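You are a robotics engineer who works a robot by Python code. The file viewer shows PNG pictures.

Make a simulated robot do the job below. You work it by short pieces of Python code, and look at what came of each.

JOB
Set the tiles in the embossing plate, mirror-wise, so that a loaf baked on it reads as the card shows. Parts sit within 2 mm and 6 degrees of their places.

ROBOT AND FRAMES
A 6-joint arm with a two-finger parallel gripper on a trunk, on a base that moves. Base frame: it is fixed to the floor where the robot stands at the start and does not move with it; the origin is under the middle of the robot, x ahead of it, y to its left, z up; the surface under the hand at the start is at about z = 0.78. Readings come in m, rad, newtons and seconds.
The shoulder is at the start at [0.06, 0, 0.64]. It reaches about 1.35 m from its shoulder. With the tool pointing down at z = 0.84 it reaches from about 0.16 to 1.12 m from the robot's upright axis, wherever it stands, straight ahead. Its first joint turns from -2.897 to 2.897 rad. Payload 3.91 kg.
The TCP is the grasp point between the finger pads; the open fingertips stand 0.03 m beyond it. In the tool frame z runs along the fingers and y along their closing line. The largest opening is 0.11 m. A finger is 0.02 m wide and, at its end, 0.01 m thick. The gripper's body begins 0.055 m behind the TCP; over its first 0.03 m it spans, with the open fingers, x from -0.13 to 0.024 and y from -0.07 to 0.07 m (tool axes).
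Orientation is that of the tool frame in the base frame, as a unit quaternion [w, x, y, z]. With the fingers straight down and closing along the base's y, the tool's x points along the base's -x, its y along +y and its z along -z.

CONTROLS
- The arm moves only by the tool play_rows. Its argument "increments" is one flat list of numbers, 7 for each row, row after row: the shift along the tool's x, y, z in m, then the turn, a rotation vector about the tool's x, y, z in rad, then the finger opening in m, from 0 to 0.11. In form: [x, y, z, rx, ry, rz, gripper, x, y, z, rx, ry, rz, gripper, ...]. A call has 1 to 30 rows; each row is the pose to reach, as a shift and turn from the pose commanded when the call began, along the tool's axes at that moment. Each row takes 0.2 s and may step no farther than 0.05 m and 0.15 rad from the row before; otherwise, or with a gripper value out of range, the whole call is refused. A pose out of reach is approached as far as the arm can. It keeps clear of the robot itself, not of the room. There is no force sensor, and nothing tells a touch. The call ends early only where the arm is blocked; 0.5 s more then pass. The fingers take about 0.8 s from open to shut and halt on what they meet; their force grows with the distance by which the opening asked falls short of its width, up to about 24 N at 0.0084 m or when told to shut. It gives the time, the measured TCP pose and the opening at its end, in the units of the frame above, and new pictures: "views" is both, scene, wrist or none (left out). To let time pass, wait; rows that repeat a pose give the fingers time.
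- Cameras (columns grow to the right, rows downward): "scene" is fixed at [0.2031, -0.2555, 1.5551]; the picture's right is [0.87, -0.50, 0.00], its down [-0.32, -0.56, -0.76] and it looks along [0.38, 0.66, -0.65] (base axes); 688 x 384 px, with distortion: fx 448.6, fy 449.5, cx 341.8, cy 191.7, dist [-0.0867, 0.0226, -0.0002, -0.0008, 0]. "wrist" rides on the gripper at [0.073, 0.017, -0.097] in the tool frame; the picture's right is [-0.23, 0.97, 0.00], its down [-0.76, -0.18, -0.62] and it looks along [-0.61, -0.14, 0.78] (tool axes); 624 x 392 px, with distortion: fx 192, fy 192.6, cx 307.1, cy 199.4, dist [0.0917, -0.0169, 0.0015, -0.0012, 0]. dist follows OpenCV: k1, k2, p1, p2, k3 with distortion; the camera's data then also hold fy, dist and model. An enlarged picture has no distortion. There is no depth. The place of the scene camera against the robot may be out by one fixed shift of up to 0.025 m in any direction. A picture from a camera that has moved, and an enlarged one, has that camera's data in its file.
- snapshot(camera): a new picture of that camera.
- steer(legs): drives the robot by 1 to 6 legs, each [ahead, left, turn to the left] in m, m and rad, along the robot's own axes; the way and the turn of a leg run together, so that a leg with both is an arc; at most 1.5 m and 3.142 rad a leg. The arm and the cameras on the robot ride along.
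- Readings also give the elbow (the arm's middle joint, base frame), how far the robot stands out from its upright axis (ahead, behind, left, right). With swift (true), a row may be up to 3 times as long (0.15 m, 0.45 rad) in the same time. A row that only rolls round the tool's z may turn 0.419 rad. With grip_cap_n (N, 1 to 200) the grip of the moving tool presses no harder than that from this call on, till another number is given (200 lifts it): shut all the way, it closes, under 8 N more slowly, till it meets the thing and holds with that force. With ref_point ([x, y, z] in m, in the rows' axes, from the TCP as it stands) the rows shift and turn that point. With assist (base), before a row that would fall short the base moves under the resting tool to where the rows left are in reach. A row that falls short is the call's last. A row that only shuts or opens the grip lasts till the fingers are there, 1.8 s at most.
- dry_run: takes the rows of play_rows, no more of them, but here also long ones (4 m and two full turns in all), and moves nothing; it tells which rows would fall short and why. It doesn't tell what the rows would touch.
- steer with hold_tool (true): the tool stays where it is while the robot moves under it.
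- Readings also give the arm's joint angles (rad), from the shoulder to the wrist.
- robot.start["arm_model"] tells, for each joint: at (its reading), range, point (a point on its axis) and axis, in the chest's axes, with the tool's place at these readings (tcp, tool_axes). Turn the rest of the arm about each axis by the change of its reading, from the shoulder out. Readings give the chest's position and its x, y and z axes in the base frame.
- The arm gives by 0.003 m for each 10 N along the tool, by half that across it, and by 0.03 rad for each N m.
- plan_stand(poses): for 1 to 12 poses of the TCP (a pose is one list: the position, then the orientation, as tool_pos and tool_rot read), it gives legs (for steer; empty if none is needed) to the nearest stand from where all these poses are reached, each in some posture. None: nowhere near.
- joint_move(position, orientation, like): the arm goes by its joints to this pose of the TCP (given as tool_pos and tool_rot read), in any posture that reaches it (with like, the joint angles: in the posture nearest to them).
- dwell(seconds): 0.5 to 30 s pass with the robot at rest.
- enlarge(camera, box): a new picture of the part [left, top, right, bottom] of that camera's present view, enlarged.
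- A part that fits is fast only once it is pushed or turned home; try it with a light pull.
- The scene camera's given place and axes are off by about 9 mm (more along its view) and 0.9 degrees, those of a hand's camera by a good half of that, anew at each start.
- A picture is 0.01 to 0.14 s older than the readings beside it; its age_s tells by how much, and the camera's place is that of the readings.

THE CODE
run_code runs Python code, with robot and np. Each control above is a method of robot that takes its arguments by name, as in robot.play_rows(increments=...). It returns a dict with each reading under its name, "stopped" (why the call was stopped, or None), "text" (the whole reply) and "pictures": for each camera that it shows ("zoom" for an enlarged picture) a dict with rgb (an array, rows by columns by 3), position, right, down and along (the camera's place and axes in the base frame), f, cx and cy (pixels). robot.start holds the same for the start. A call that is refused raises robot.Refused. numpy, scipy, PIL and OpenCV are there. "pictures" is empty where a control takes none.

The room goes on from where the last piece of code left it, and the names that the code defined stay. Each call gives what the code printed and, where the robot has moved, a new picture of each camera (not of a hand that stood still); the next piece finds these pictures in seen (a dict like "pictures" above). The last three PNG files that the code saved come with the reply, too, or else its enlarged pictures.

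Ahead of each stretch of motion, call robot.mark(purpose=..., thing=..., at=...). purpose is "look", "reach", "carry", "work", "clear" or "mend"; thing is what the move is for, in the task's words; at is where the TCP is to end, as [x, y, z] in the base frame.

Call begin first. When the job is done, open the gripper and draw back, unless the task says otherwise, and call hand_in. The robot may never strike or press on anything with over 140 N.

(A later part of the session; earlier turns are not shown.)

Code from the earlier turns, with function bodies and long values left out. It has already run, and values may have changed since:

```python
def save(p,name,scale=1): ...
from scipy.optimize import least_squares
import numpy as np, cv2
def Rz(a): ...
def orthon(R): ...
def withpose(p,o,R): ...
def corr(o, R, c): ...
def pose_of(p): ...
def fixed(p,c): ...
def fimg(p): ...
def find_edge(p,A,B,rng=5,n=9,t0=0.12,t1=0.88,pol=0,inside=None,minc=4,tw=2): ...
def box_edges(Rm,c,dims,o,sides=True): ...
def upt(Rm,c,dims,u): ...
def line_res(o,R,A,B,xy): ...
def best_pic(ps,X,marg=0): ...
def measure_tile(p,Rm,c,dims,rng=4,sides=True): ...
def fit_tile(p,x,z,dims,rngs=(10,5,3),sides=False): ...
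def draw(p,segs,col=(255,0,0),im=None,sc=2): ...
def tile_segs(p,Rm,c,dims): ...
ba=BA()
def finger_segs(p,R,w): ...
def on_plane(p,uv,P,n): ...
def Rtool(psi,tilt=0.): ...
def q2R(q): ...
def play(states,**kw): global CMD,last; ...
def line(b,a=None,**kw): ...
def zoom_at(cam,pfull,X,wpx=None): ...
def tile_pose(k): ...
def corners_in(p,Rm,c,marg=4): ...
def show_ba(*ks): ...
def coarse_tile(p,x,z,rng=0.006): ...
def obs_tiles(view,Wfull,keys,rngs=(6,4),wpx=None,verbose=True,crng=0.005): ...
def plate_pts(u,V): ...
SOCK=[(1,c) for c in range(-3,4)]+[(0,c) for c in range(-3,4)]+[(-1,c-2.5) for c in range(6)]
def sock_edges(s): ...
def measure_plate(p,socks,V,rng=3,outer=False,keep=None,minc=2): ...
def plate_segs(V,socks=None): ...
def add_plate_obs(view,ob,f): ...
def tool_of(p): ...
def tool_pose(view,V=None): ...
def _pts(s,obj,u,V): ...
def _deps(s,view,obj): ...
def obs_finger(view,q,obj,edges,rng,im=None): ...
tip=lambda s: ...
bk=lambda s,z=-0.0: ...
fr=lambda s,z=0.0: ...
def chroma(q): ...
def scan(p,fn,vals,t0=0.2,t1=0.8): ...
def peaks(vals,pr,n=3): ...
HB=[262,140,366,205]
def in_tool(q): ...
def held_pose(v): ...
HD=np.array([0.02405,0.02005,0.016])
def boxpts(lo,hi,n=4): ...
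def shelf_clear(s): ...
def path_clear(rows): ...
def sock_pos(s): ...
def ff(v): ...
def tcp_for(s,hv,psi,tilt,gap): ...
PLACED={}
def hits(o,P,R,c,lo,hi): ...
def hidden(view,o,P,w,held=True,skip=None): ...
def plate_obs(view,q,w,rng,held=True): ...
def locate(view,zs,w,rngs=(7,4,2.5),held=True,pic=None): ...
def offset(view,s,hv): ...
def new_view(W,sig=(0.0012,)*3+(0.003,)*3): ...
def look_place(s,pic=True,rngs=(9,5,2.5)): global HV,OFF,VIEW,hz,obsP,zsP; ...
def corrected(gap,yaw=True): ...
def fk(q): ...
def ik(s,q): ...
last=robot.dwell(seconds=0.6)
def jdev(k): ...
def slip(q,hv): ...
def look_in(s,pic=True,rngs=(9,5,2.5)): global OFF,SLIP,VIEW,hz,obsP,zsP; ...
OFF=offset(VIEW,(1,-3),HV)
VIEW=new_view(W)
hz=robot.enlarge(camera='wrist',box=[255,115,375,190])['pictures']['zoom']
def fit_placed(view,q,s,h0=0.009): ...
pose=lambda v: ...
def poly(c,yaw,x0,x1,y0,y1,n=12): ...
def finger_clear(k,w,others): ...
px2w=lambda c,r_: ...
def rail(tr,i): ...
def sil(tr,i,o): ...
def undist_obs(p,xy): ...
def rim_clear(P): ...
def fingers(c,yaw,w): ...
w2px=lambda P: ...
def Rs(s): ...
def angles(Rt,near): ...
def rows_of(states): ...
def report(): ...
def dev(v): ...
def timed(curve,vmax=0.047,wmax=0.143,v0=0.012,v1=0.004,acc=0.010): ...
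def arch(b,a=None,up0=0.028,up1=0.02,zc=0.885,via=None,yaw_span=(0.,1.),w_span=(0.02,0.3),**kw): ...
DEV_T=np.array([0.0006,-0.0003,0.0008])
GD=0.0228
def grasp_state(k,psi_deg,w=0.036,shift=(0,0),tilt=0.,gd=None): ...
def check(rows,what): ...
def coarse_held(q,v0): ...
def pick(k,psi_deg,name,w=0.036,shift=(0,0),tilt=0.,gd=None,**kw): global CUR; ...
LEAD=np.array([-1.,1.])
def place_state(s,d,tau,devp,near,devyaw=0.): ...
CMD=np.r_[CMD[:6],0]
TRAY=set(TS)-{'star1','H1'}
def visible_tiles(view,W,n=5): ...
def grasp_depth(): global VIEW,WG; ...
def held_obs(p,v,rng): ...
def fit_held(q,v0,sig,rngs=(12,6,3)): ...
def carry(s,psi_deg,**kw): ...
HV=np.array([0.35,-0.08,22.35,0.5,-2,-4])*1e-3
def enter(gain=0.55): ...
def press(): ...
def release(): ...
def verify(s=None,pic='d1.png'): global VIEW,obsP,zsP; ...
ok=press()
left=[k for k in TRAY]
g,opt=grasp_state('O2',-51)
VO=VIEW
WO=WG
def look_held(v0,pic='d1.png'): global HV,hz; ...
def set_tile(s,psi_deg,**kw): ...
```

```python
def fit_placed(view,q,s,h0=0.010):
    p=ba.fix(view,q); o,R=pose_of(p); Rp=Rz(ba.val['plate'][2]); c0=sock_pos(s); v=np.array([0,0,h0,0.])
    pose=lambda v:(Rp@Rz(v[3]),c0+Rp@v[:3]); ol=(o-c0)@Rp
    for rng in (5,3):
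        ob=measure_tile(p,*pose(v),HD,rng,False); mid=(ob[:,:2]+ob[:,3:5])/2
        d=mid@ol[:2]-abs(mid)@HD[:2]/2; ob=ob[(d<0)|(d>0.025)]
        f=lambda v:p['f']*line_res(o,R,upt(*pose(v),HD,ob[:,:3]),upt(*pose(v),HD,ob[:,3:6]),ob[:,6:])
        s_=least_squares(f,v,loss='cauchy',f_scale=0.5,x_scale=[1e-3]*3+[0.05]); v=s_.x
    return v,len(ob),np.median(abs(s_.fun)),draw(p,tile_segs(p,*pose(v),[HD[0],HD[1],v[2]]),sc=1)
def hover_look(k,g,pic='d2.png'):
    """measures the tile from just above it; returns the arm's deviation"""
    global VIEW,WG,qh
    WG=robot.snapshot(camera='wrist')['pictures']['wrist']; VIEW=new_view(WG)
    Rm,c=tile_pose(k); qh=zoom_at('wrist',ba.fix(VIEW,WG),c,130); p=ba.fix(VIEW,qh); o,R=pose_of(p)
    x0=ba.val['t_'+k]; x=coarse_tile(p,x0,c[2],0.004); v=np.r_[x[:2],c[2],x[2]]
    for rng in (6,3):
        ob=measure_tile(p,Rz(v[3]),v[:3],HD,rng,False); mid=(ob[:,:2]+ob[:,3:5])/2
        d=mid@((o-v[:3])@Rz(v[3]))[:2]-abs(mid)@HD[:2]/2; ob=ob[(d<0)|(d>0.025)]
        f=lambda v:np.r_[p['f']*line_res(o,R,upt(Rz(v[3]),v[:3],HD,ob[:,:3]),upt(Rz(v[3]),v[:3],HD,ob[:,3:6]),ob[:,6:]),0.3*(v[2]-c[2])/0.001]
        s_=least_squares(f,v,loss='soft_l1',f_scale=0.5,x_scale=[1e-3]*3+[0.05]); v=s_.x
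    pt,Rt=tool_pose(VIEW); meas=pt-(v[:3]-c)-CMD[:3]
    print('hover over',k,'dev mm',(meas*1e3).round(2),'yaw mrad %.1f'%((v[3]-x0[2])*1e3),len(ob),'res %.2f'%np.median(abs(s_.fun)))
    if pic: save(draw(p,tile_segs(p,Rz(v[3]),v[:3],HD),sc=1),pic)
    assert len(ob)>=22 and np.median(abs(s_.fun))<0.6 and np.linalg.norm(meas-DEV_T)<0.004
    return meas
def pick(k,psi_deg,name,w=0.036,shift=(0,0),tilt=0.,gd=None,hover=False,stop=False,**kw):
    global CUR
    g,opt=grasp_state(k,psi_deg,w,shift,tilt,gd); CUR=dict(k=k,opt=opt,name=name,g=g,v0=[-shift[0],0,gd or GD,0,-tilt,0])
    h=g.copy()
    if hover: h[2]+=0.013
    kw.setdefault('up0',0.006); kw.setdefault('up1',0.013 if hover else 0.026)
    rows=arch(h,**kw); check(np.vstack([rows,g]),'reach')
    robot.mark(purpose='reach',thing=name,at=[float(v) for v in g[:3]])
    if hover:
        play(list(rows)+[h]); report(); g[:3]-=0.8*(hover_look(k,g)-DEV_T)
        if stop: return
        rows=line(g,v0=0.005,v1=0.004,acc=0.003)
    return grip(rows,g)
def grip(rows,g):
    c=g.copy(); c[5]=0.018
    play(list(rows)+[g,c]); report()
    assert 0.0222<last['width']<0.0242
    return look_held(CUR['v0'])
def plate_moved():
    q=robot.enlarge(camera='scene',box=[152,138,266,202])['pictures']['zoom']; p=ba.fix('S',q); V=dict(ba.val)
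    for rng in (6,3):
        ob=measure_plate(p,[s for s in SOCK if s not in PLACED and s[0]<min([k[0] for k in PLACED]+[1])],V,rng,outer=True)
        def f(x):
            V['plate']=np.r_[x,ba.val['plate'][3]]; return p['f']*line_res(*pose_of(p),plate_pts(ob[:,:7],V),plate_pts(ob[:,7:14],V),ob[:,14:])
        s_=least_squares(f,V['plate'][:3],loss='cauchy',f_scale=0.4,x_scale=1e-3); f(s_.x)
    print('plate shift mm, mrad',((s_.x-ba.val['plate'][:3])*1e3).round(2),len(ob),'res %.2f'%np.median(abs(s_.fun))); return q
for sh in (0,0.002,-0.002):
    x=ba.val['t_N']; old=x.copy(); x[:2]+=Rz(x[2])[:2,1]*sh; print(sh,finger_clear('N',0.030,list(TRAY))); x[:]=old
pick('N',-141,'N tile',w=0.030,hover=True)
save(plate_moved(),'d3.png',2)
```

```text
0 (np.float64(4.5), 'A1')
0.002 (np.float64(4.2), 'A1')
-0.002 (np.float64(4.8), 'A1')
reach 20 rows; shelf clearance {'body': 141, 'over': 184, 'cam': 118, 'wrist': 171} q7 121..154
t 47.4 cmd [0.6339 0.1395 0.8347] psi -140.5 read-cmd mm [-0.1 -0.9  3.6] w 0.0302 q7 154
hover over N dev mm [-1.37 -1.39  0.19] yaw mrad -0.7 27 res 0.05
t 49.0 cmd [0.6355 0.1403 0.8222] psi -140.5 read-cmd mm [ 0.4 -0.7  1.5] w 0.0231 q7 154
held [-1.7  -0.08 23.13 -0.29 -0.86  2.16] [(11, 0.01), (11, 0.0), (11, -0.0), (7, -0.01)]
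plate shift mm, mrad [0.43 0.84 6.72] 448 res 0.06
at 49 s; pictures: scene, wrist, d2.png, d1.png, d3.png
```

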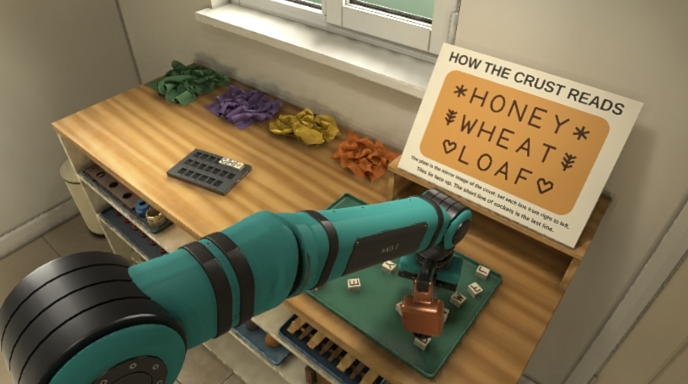

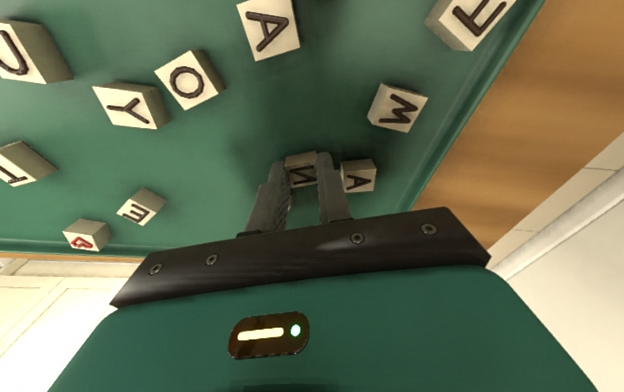

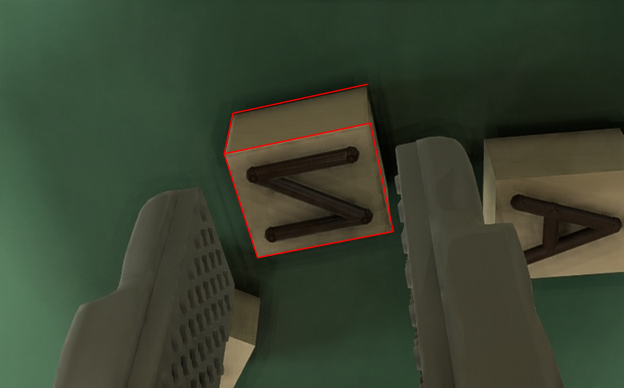

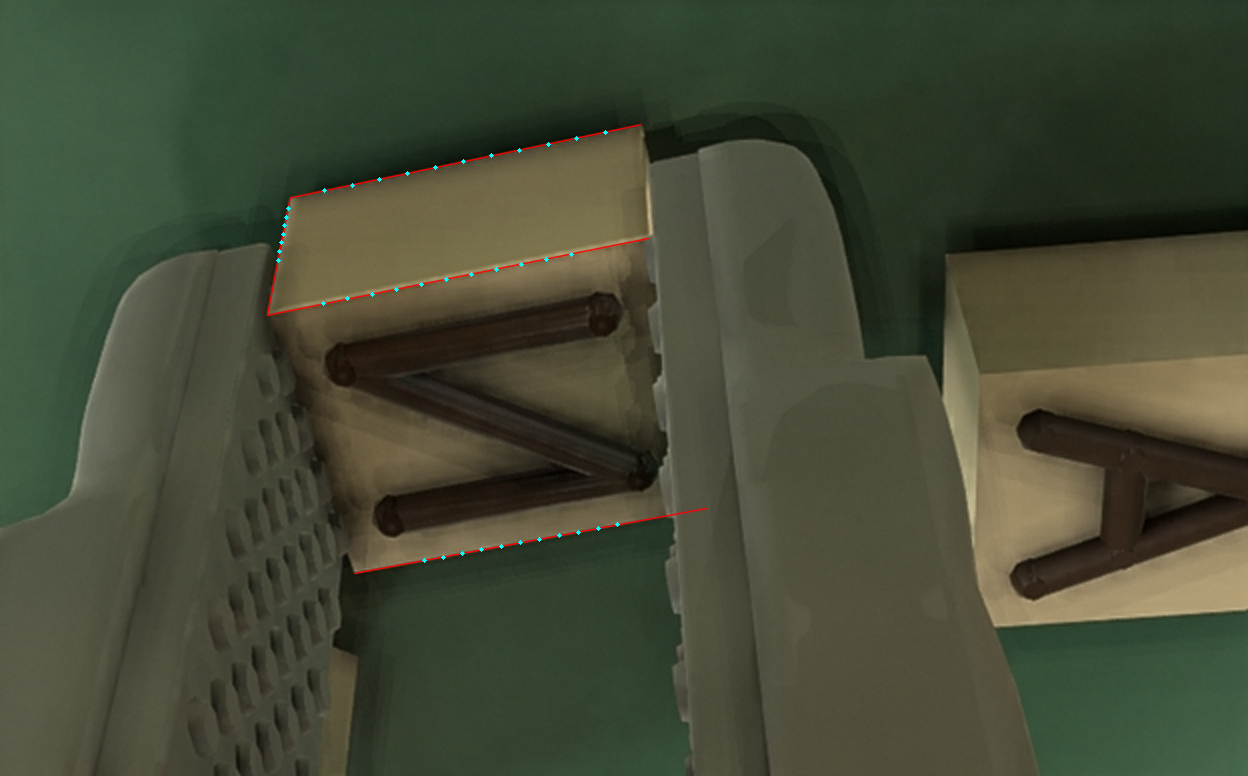

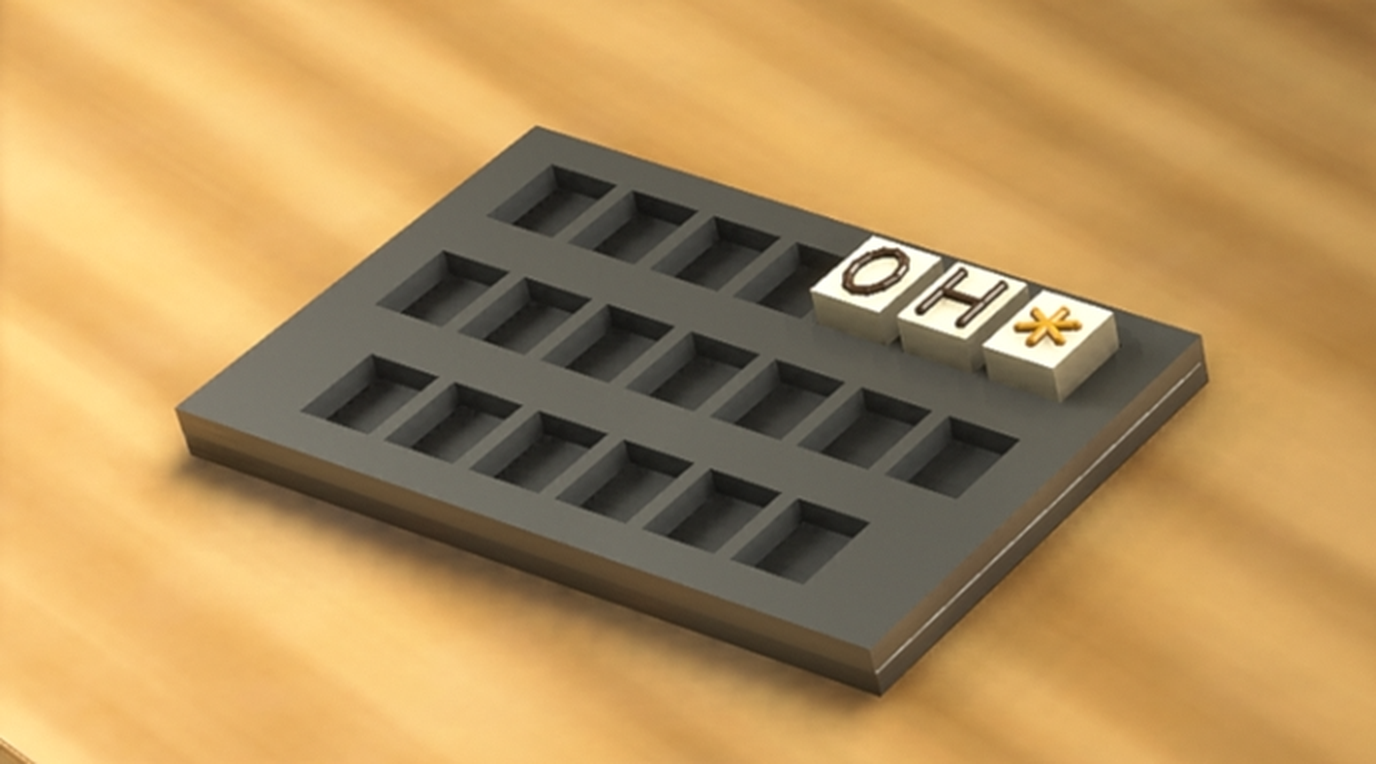

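```python
PLATE0=ba.val['plate'].copy()
def plate_update():
    q=robot.enlarge(camera='scene',box=[152,138,266,202])['pictures']['zoom']; p=ba.fix('S',q); V=dict(ba.val)
    free=[s for s in SOCK if s not in PLACED and (s[0]<min([k[0] for k in PLACED]+[1]) or s[1]>1.6+max([k[1] for k in PLACED if k[0]==s[0]]+[-9]))]
    for rng in (6,3):
        ob=measure_plate(p,free,V,rng,outer=True)
        if len(ob)<50: print('plate hidden'); return q
        def f(x):
            V['plate']=np.r_[x,ba.val['plate'][3]]; return p['f']*line_res(*pose_of(p),plate_pts(ob[:,:7],V),plate_pts(ob[:,7:14],V),ob[:,14:])
        s_=least_squares(f,V['plate'][:3],loss='cauchy',f_scale=0.4,x_scale=1e-3); f(s_.x)
    d=s_.x-ba.val['plate'][:3]; good=np.median(abs(s_.fun))<0.2 and (abs(s_.fun)<0.5).sum()>55
    print('plate shift mm, mrad',(d*1e3).round(2),'total',((s_.x-PLATE0[:3])*1e3).round(2),len(ob),'res %.2f'%np.median(abs(s_.fun)),good)
    if good: ba.val['plate'][:3]=s_.x
    return q
def release():
    s=CUR['s']; o=CMD.copy(); o[2]+=0.0006; o1=o.copy(); o1[5]=0.030
    u=o1.copy(); u[2]+=0.017
    robot.mark(purpose='clear',thing=CUR['name'],at=[float(v) for v in u[:3]])
    play([o1,o1]+list(line(u,a=o1,v0=0.006,v1=0.010,acc=0.004))); report()
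    PLACED[s]=CUR['k']; TRAY.discard(CUR['k'])
def set_tile(s,psi_deg,**kw):
    plate_update(); carry(s,psi_deg,**kw)
    assert np.linalg.norm(OFF[0][:2]+0.00045*LEAD)<0.0025 and abs(OFF[0][2]-0.004)<0.0025 and abs(OFF[1][2])<0.015,'hover off'
    if not enter(0.7): print('NOT IN'); return False
    if not press(): print('NOT HOME'); return False
    release(); verify(pic='d3.png'); return True
DEV_P=np.array([0.00125,-0.0003,0.0015])
set_tile((1,0),-57)
```

```text
plate shift mm, mrad [0.43 0.84 6.75] total [0.43 0.84 6.75] 531 res 0.06 True
carry 20 rows; shelf clearance {'body': 144, 'over': 188, 'cam': 124, 'wrist': 177} q7 122..154
t 54.0 cmd [0.4256 0.8187 0.8333] psi -56.1 read-cmd mm [ 1.  -0.4  2.1] w 0.0231 q7 123
w24 held [-1.71 -0.08 23.14 -0.55 -0.94  3.83] [(11, -0.21), (8, 0.06), (11, 0.04), (7, -0.03)]
   plate fit (573, 0.09, 0.97) dev [ 1.54 -0.36  1.4 ] [-0.7  1.2  1.7]
   OFFSET mm [ 0.62 -0.66  3.88] mrad [-34.8 -33.8   0. ]
t 55.8 cmd [0.4244 0.8189 0.8258] psi -56.0 read-cmd mm [ 1.7 -0.8  3.1] w 0.0231 q7 123
hover dev [ 1.5  -0.38  1.4 ]
w25 slip px [1.97, -0.14] plate fit (539, 0.09, 0.96) dev [ 2.04 -0.17  1.9 ] [-2.5 -0.9 -0.5]
   OFFSET mm [ 0.29  0.01 -3.12] mrad [-37.5 -34.3  -0.5]
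t 56.7 cmd [0.4267 0.8185 0.8221] psi -56.0 read-cmd mm [ 0.1 -0.9  3.3] w 0.0231 q7 122
w26 slip px [2.06, -0.12] plate fit (503, 0.08, 0.99) dev [ 1.5  -0.16  2.64] [-0.1 -1.6 -0.3]
   OFFSET mm [ 0.22  0.08 -6.18] mrad [-1.  -1.3 -0.3]
t 58.3 cmd [0.4267 0.8185 0.8397] psi -56.0 read-cmd mm [ 0.2 -0.4  1.5] w 0.0304 q7 122
placed N (1, 0) dx,dy,top mm, yaw mrad [ 1.05  1.23 11.76  1.71] 27 0.04 plate fit (571, 0.09, 0.99) dev [ 0.49 -0.2   1.15] [-0.5  0.3 -0.7]
at 58 s; pictures: scene, wrist, d2.png, d1.png, d3.png
```

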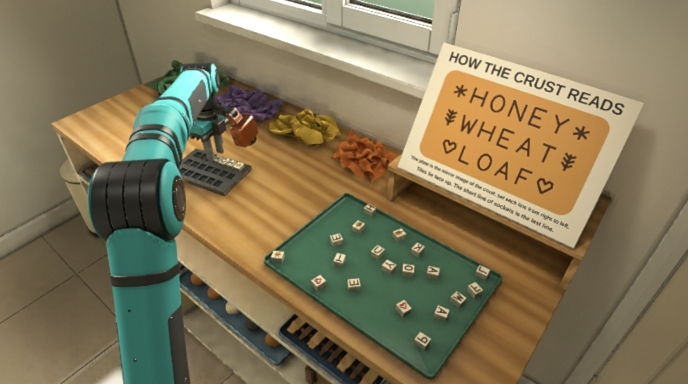

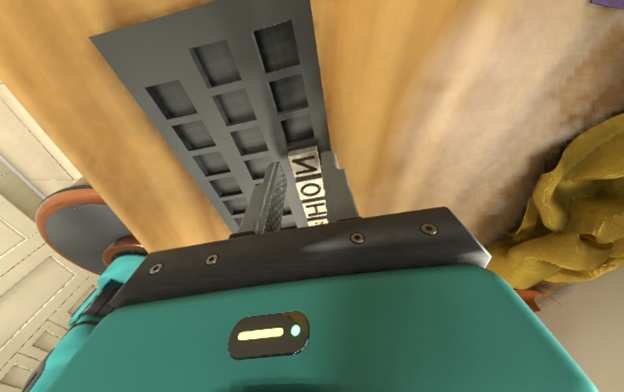

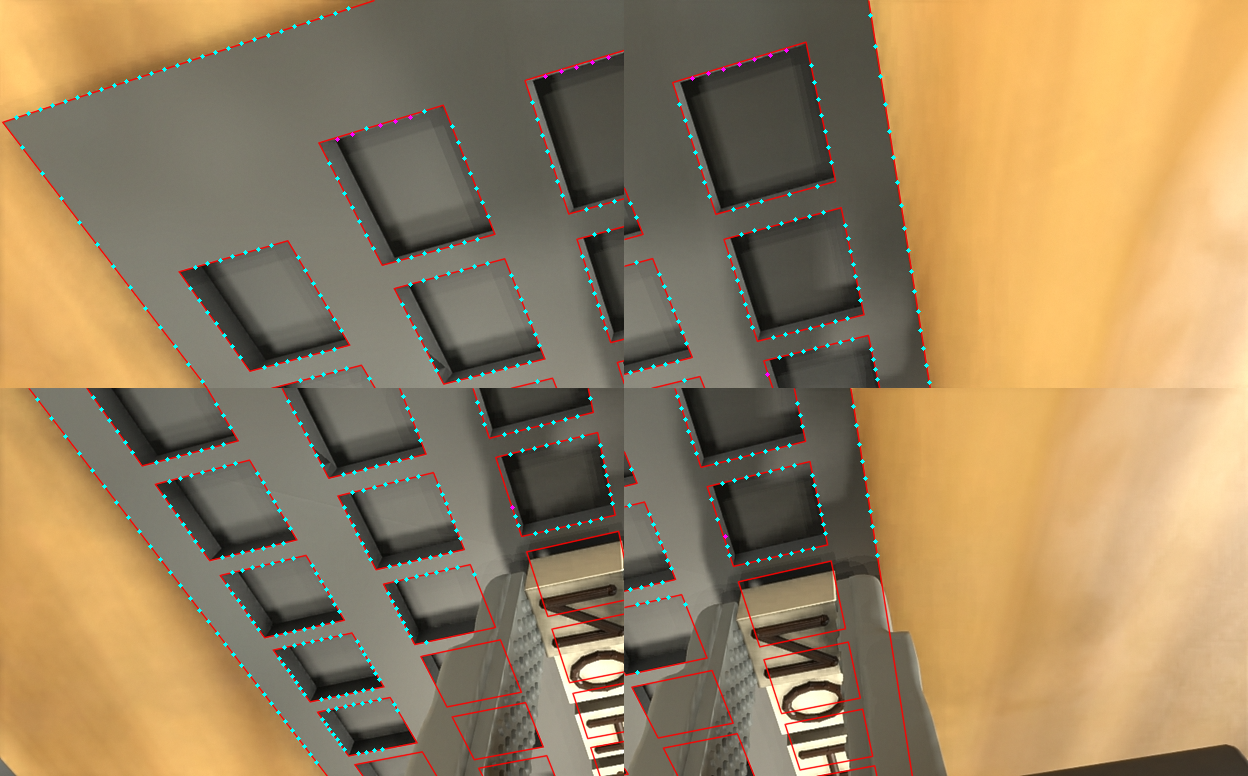

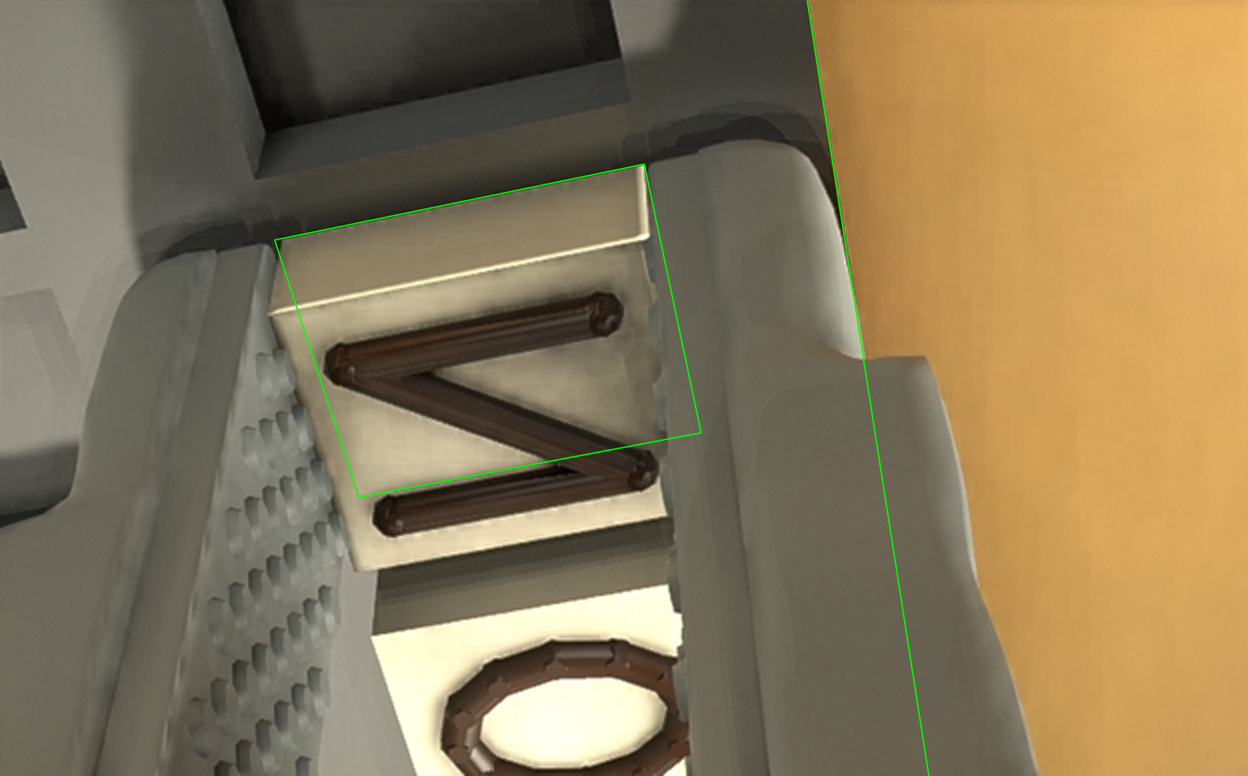

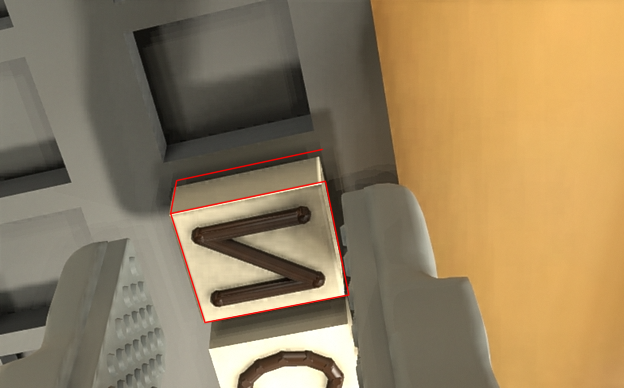

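```python
def scene_heights(q,socks=None):
    """top-face fit of placed tiles in the scene picture, held at the socket's centre: height and turn"""
    p=ba.fix('S',q); o,R=pose_of(p); Rp=Rz(ba.val['plate'][2]); out={}
    for s in (socks or PLACED):
        c0=sock_pos(s); v=np.array([0.010,0.,0.]); d=(o-c0)[:2]; d/=np.linalg.norm(d); side=np.array([-d[1],d[0],0])
        pose=lambda v:(Rp@Rz(v[2]),c0+[0,0,v[0]]+side*v[1])
        for rng in (3,2):
            ob=measure_tile(p,*pose(v),HD,rng,False)
            if len(ob)<12: break
            f=lambda v:p['f']*line_res(o,R,upt(*pose(v),HD,ob[:,:3]),upt(*pose(v),HD,ob[:,3:6]),ob[:,6:])
            v=least_squares(f,v,loss='cauchy',f_scale=0.5,x_scale=[1e-3,1e-3,0.05]).x
        out[PLACED[s]]=(round(float(v[0]*1e3),1),round(float(v[1]*1e3),1),round(float(np.degrees(v[2])),1),len(ob))
    print('top mm, side mm, turn deg:',out)
def set_tile(s,psi_deg,**kw):
    q=plate_update(); save(q,'d0.png',1.5); scene_heights(q,list(PLACED)[-2:])
    carry(s,psi_deg,**kw)
    assert np.linalg.norm(OFF[0][:2]+0.00045*LEAD)<0.0025 and abs(OFF[0][2]-0.004)<0.0025 and abs(OFF[1][2])<0.015,'hover off'
    if not enter(0.7): print('NOT IN'); return False
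    if not press(): print('NOT HOME'); return False
    release(); save(q,'d2.png',1.5); save(robot.enlarge(camera='wrist',box=[190,90,420,235])['pictures']['zoom'],'d3.png'); return True
pick('E1',-113,'E tile')
set_tile((1,1),-57)
```

```text
reach 18 rows; shelf clearance {'body': 183, 'over': 211, 'cam': 177, 'wrist': 215} q7 122..141
t 63.0 cmd [0.5352 0.2481 0.8217] psi -113.1 read-cmd mm [2.3 0.9 1.2] w 0.0234 q7 140
held [-0.68 -0.08 22.46 -0.6   3.58  3.67] [(11, 0.06), (11, -0.01), (11, 0.0), (7, -0.01)]
plate shift mm, mrad [-0.01  0.01  0.05] total [0.42 0.86 6.8 ] 504 res 0.06 True
top mm, side mm, turn deg: {'O2': (9.9, 0.0, -0.3, 36), 'N': (10.2, 0.1, -0.1, 36)}
carry 18 rows; shelf clearance {'body': 189, 'over': 221, 'cam': 182, 'wrist': 221} q7 123..141
t 67.1 cmd [0.4123 0.8387 0.8327] psi -56.0 read-cmd mm [ 0.8 -2.9  1.8] w 0.0234 q7 125
w28 held [-0.62 -0.05 22.36 -0.88  2.43  4.11] [(11, 0.04), (11, -0.14), (11, 0.11), (7, 0.03)]
   plate fit (482, 0.1, 0.92) dev [ 1.14 -1.15  1.38] [ 2.4 -2.8  2.6]
   OFFSET mm [ 0.05 -1.04  3.98] mrad [-35.6 -38.9   2.1]
t 68.9 cmd [0.4113 0.8393 0.8251] psi -56.0 read-cmd mm [ 1.7 -1.5  3. ] w 0.0234 q7 125
hover dev [ 1.25 -1.05  1.38]
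w29 slip px [0.08, -0.02] plate fit (429, 0.08, 0.94) dev [ 1.78 -0.73  1.33] [ 0.5 -3.5  1.1]
   OFFSET mm [ 0.33  0.03 -3.68] mrad [-36.5 -38.1   1.1]
t 70.0 cmd [0.4135 0.8389 0.8214] psi -55.9 read-cmd mm [0.3 0.1 2.9] w 0.0234 q7 123
w30 slip px [0.06, -0.03] plate fit (438, 0.08, 1.0) dev [ 1.34 -0.61  2.73] [ 1.6 -1.9 -0.4]
   OFFSET mm [ 0.29  0.13 -6.09] mrad [ 0.2 -2.5 -0.4]
t 71.6 cmd [0.4135 0.8389 0.839 ] psi -55.9 read-cmd mm [-0.1 -0.9  3.2] w 0.0302 q7 123
at 72 s; pictures: scene, wrist, d1.png, d2.png, d3.png
```

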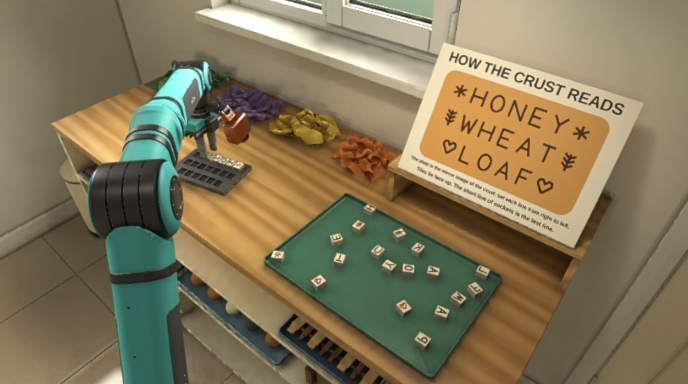

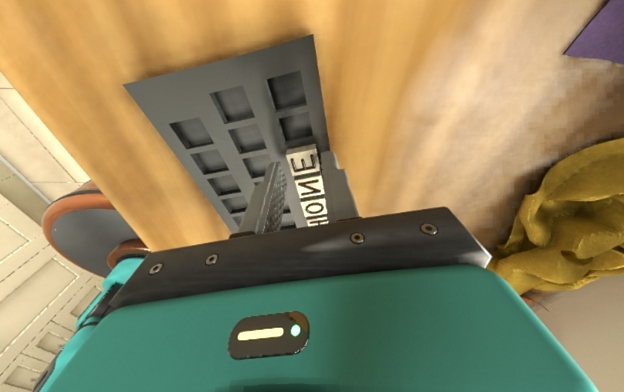

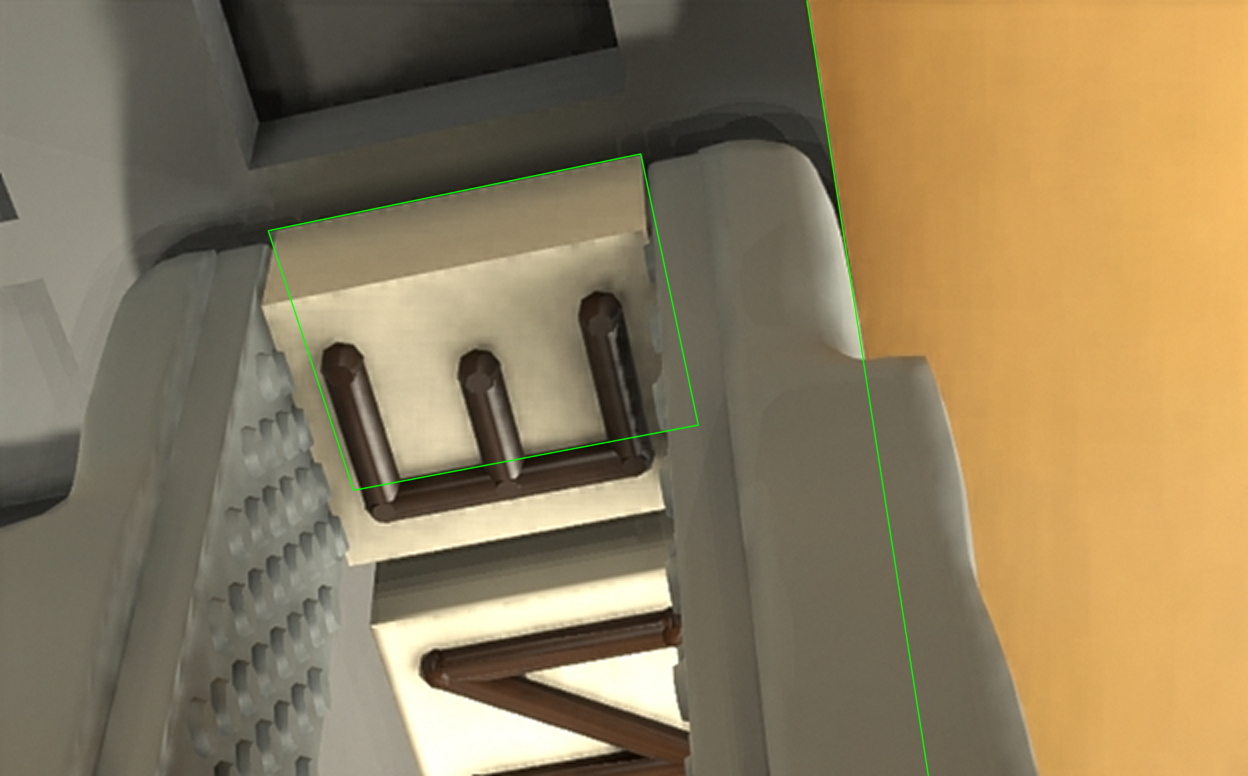

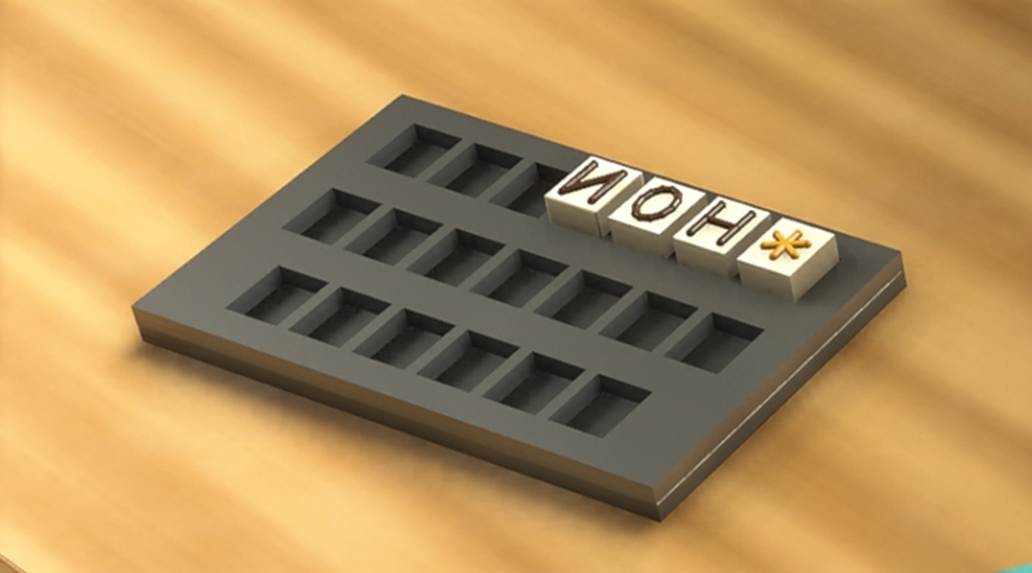

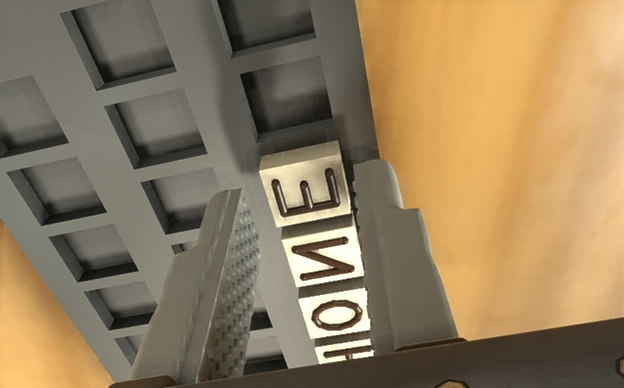

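```python
PB=[[60,0,260,126],[220,0,420,126],[380,0,580,126],[70,100,270,226],[220,95,420,221],[370,85,570,211]]
def fc_shift(k,psi_deg,w,sh):
    g,_=grasp_state(k,psi_deg,w,sh); c=g[:2]+DEV_T[:2]; yaw=g[3]+np.pi/2
    P=np.vstack([poly(c,yaw,w/2,w/2+0.0105,-0.01,0.01),poly(c,yaw,-w/2-0.0105,-w/2,-0.01,0.01)]); best=(9,None)
    for o in TRAY-{k}:
        y=ba.val['t_'+o]; l=abs((P-y[:2])@Rz(y[2])[:2,:2])-[0.012,0.01]; d=np.linalg.norm(np.maximum(l,0),axis=1).min()
        if d<best[0]: best=(d,o)
    return round(float(best[0])*1e3,1),best[1],'rim %.1f'%(rim_clear(P)*1e3)
for sh in ((0,0),(-0.002,0),(0.002,0),(-0.003,0)): print(sh,fc_shift('Y',22,0.030,sh))
def pick(k,psi_deg,name,w=0.036,shift=(0,0),tilt=0.,gd=None,hover=False,stop=False,**kw):
    global CUR
    g,opt=grasp_state(k,psi_deg,w,shift,tilt,gd); CUR=dict(k=k,opt=opt,name=name,g=g,v0=[-shift[0],0,gd or GD,0,-tilt,0])
    h=g.copy()
    if hover: h[2]+=0.013
    kw.setdefault('up0',0.006); kw.setdefault('up1',0.013 if hover else 0.026)
    rows=arch(h,**kw); check(np.vstack([rows,g]),'reach')
    robot.mark(purpose='reach',thing=name,at=[float(v) for v in g[:3]])
    if hover:
        play(list(rows)+[h]); report(); R=Rtool(g[3]); g[:3]-=R@(np.array([0.4,0.7,0.])*(R.T@(hover_look(k,g)-DEV_T)))
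        if stop: return
        rows=line(g,v0=0.005,v1=0.004,acc=0.003)
    return grip(rows,g)
pick('Y',22,'Y tile',w=0.030,shift=(-0.002,0),hover=True,stop=True)
```

```text
(0, 0) (3.1, 'O1', 'rim 124.3')
(-0.002, 0) (2.1, 'O1', 'rim 122.3')
(0.002, 0) (4.0, 'O1', 'rim 126.3')
(-0.003, 0) (1.7, 'O1', 'rim 121.3')
reach 19 rows; shelf clearance {'body': 113, 'over': 53, 'cam': 236, 'wrist': 151} q7 2..123
t 75.7 cmd [0.6283 0.251  0.8347] psi 21.9 read-cmd mm [-1.2 -0.   1.2] w 0.0302 q7 2
hover over Y dev mm [-0.88 -0.02  0.79] yaw mrad 0.1 23 res 0.04
at 76 s; pictures: scene, wrist, d2.png
```

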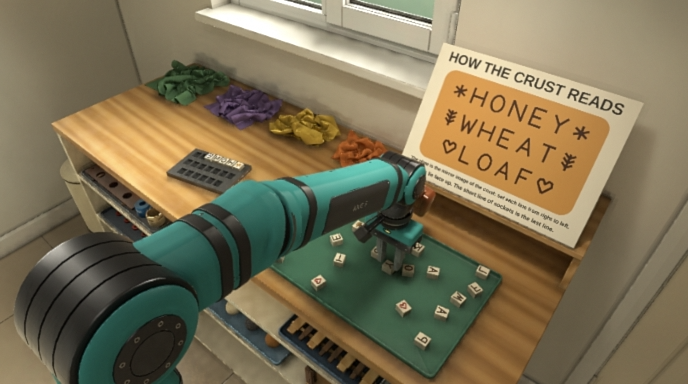

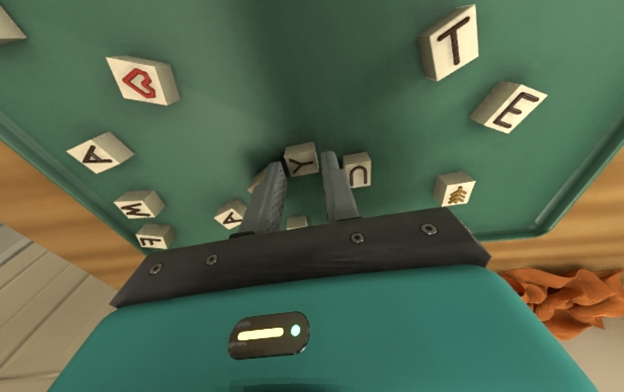

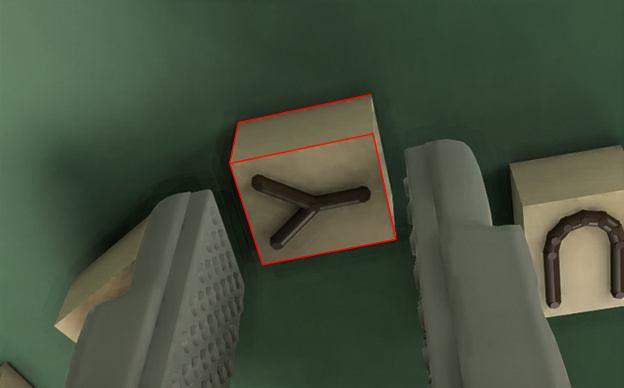

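```python
g=CUR['g']; g[:3]+=Rtool(g[3])@np.array([0.003,0,0]); CUR['v0'][0]=-0.001
print(fc_shift('Y',22,0.030,(0.001,0)))
grip(line(g,v0=0.005,v1=0.004,acc=0.003),g)
```

```text
(3.5, 'O1', 'rim 125.3')
t 77.4 cmd [0.6262 0.2496 0.8217] psi 21.9 read-cmd mm [-0.7 -1.3  2.3] w 0.0233 q7 2
held [-1.09 -0.08 23.47 -0.44  2.86  3.11] [(11, 0.04), (11, 0.01), (11, -0.0), (7, -0.01)]
at 77 s; pictures: scene, wrist, d1.png
```

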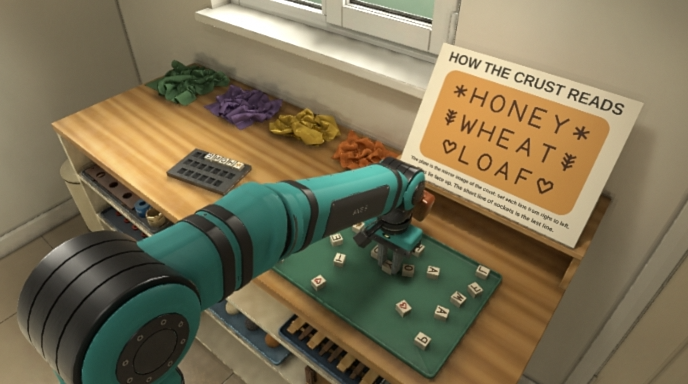

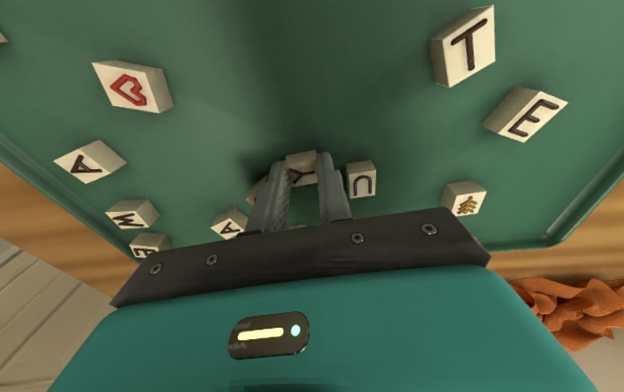

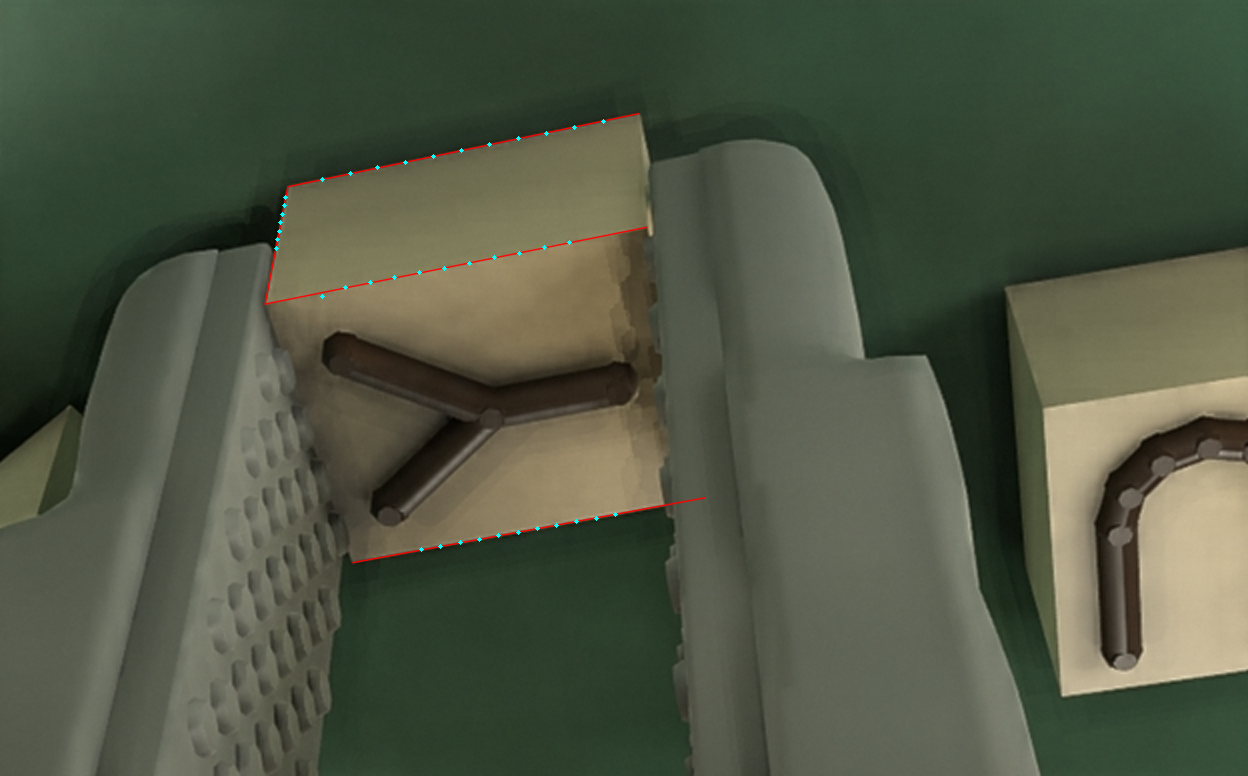

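```python
q=plate_update(); scene_heights(q,list(PLACED)[-2:])
carry((1,2),124)
```

```text
plate shift mm, mrad [-0.16  0.46  1.83] total [0.27 1.32 8.63] 474 res 0.06 True
top mm, side mm, turn deg: {'N': (10.2, 0.1, -0.0, 36), 'E1': (10.3, -0.0, -0.3, 36)}
carry 19 rows; shelf clearance {'body': 116, 'over': 60, 'cam': 247, 'wrist': 161} q7 -56..2
t 81.9 cmd [0.399  0.8582 0.8338] psi 124.1 read-cmd mm [-1.3 -0.5  2.8] w 0.0233 q7 -54
w32 held [-1.03 -0.07 23.43 -0.57  2.28  3.76] [(11, 0.06), (11, -0.05), (11, 0.03), (7, 0.02)]
   plate fit (498, 0.08, 0.97) dev [-0.03 -1.12  1.87] [ 2.5 -1.9 -1.1]
   OFFSET mm [-0.97 -0.42  4.41] mrad [-33.3 -37.7  -1.8]
at 82 s; pictures: scene, wrist, d2.png, d1.png
```

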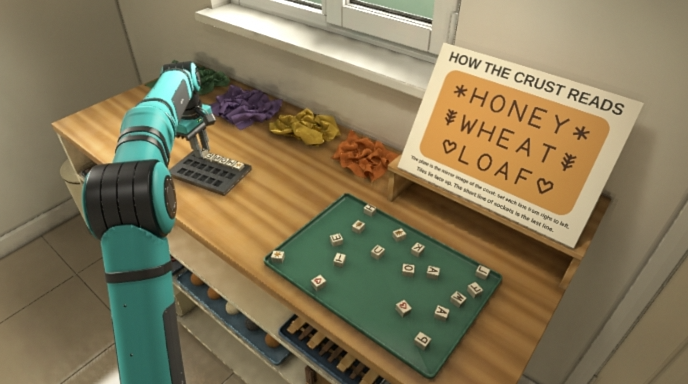

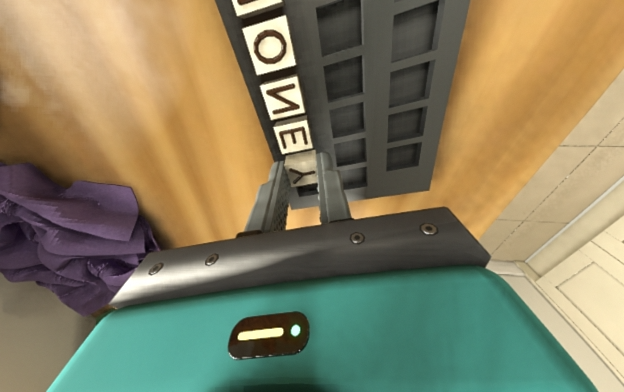

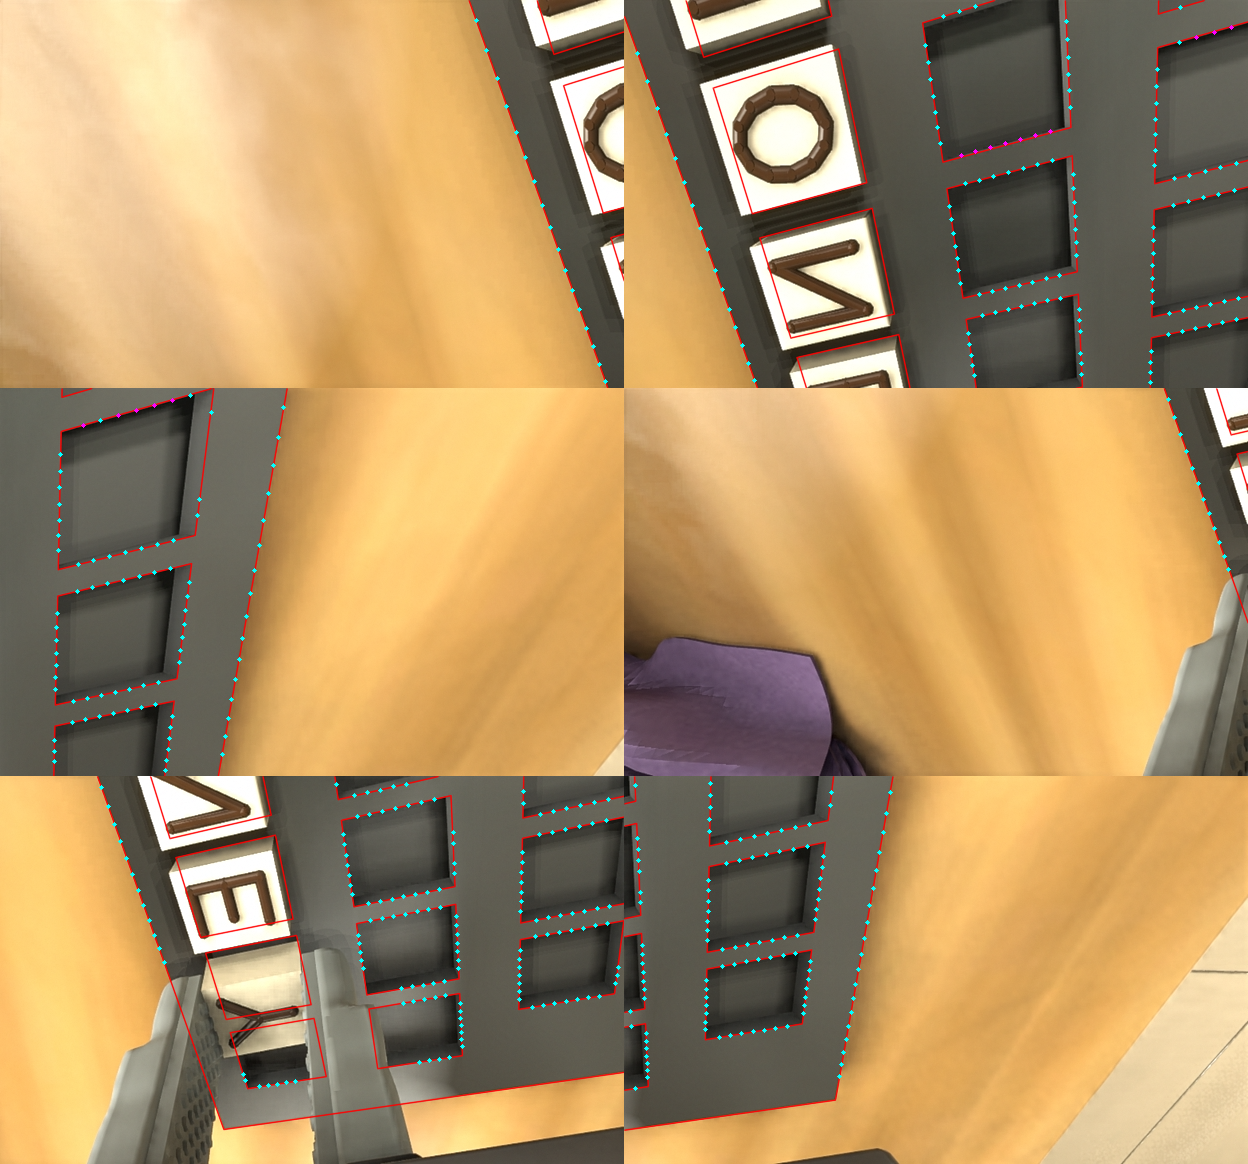

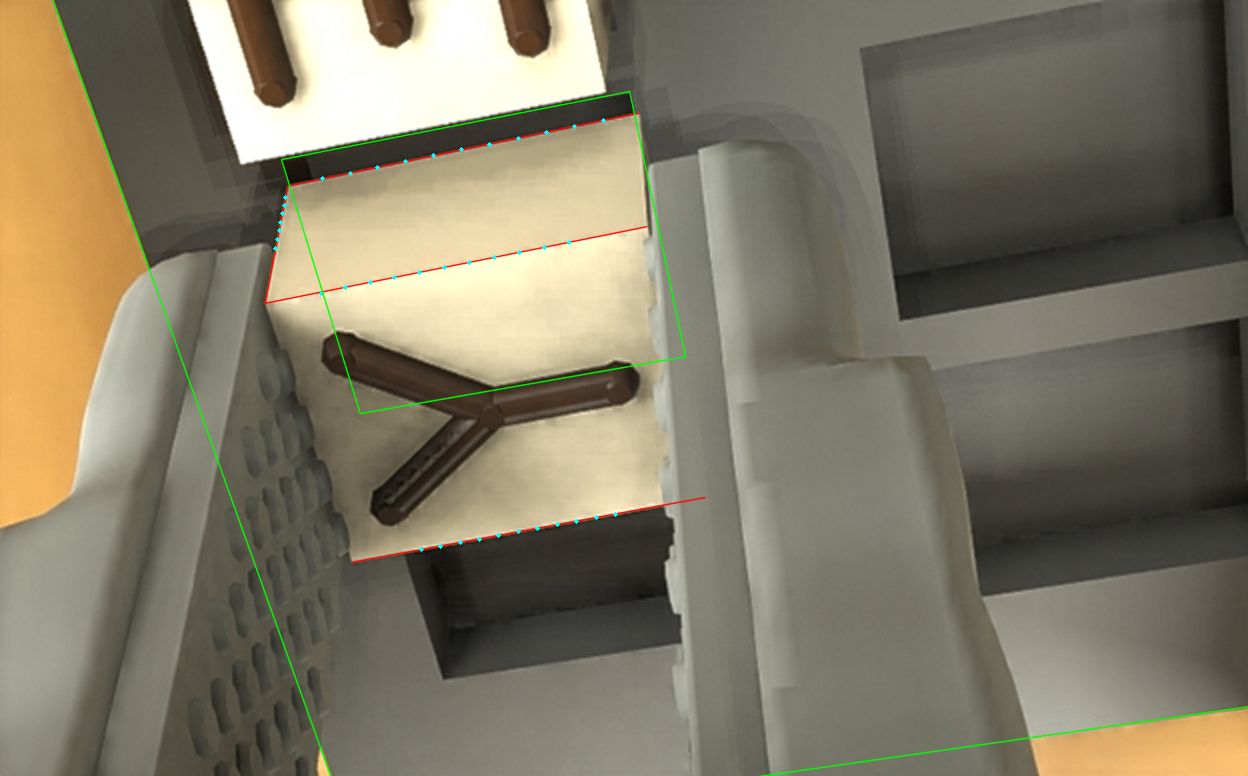

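```python
def finish(gain=0.7):
    if not enter(gain): print('NOT IN'); return False
    if not press(): print('NOT HOME'); return False
    release(); save(robot.enlarge(camera='wrist',box=[190,90,420,235])['pictures']['zoom'],'d3.png'); return True
finish(0.9)
```

```text
t 83.6 cmd [0.399  0.8591 0.8258] psi 124.1 read-cmd mm [ 0.7 -2.1  3.1] w 0.0233 q7 -54
hover dev [ 0.04 -1.02  1.88]
w33 slip px [0.11, -0.01] plate fit (488, 0.09, 0.96) dev [ 0.97 -0.99  2.45] [ 2.2  1.  -1.2]
   OFFSET mm [ 0.36 -0.09 -2.99] mrad [-32.5 -35.2  -1.3]
t 84.5 cmd [0.4013 0.8587 0.822 ] psi 124.2 read-cmd mm [ 1.4 -0.7  4.9] w 0.0233 q7 -56
w34 slip px [0.06, 0.03] plate fit (470, 0.07, 1.0) dev [ 0.43 -1.05  3.27] [ 4.6 -0.8  4.7]
   OFFSET mm [ 0.29 -0.11 -5.97] mrad [ 3.3 -3.2  4.7]
t 86.1 cmd [0.4013 0.8587 0.8396] psi 124.2 read-cmd mm [-0.1 -0.7  1.8] w 0.0301 q7 -56
at 86 s; pictures: scene, wrist, d1.png, d3.png
```

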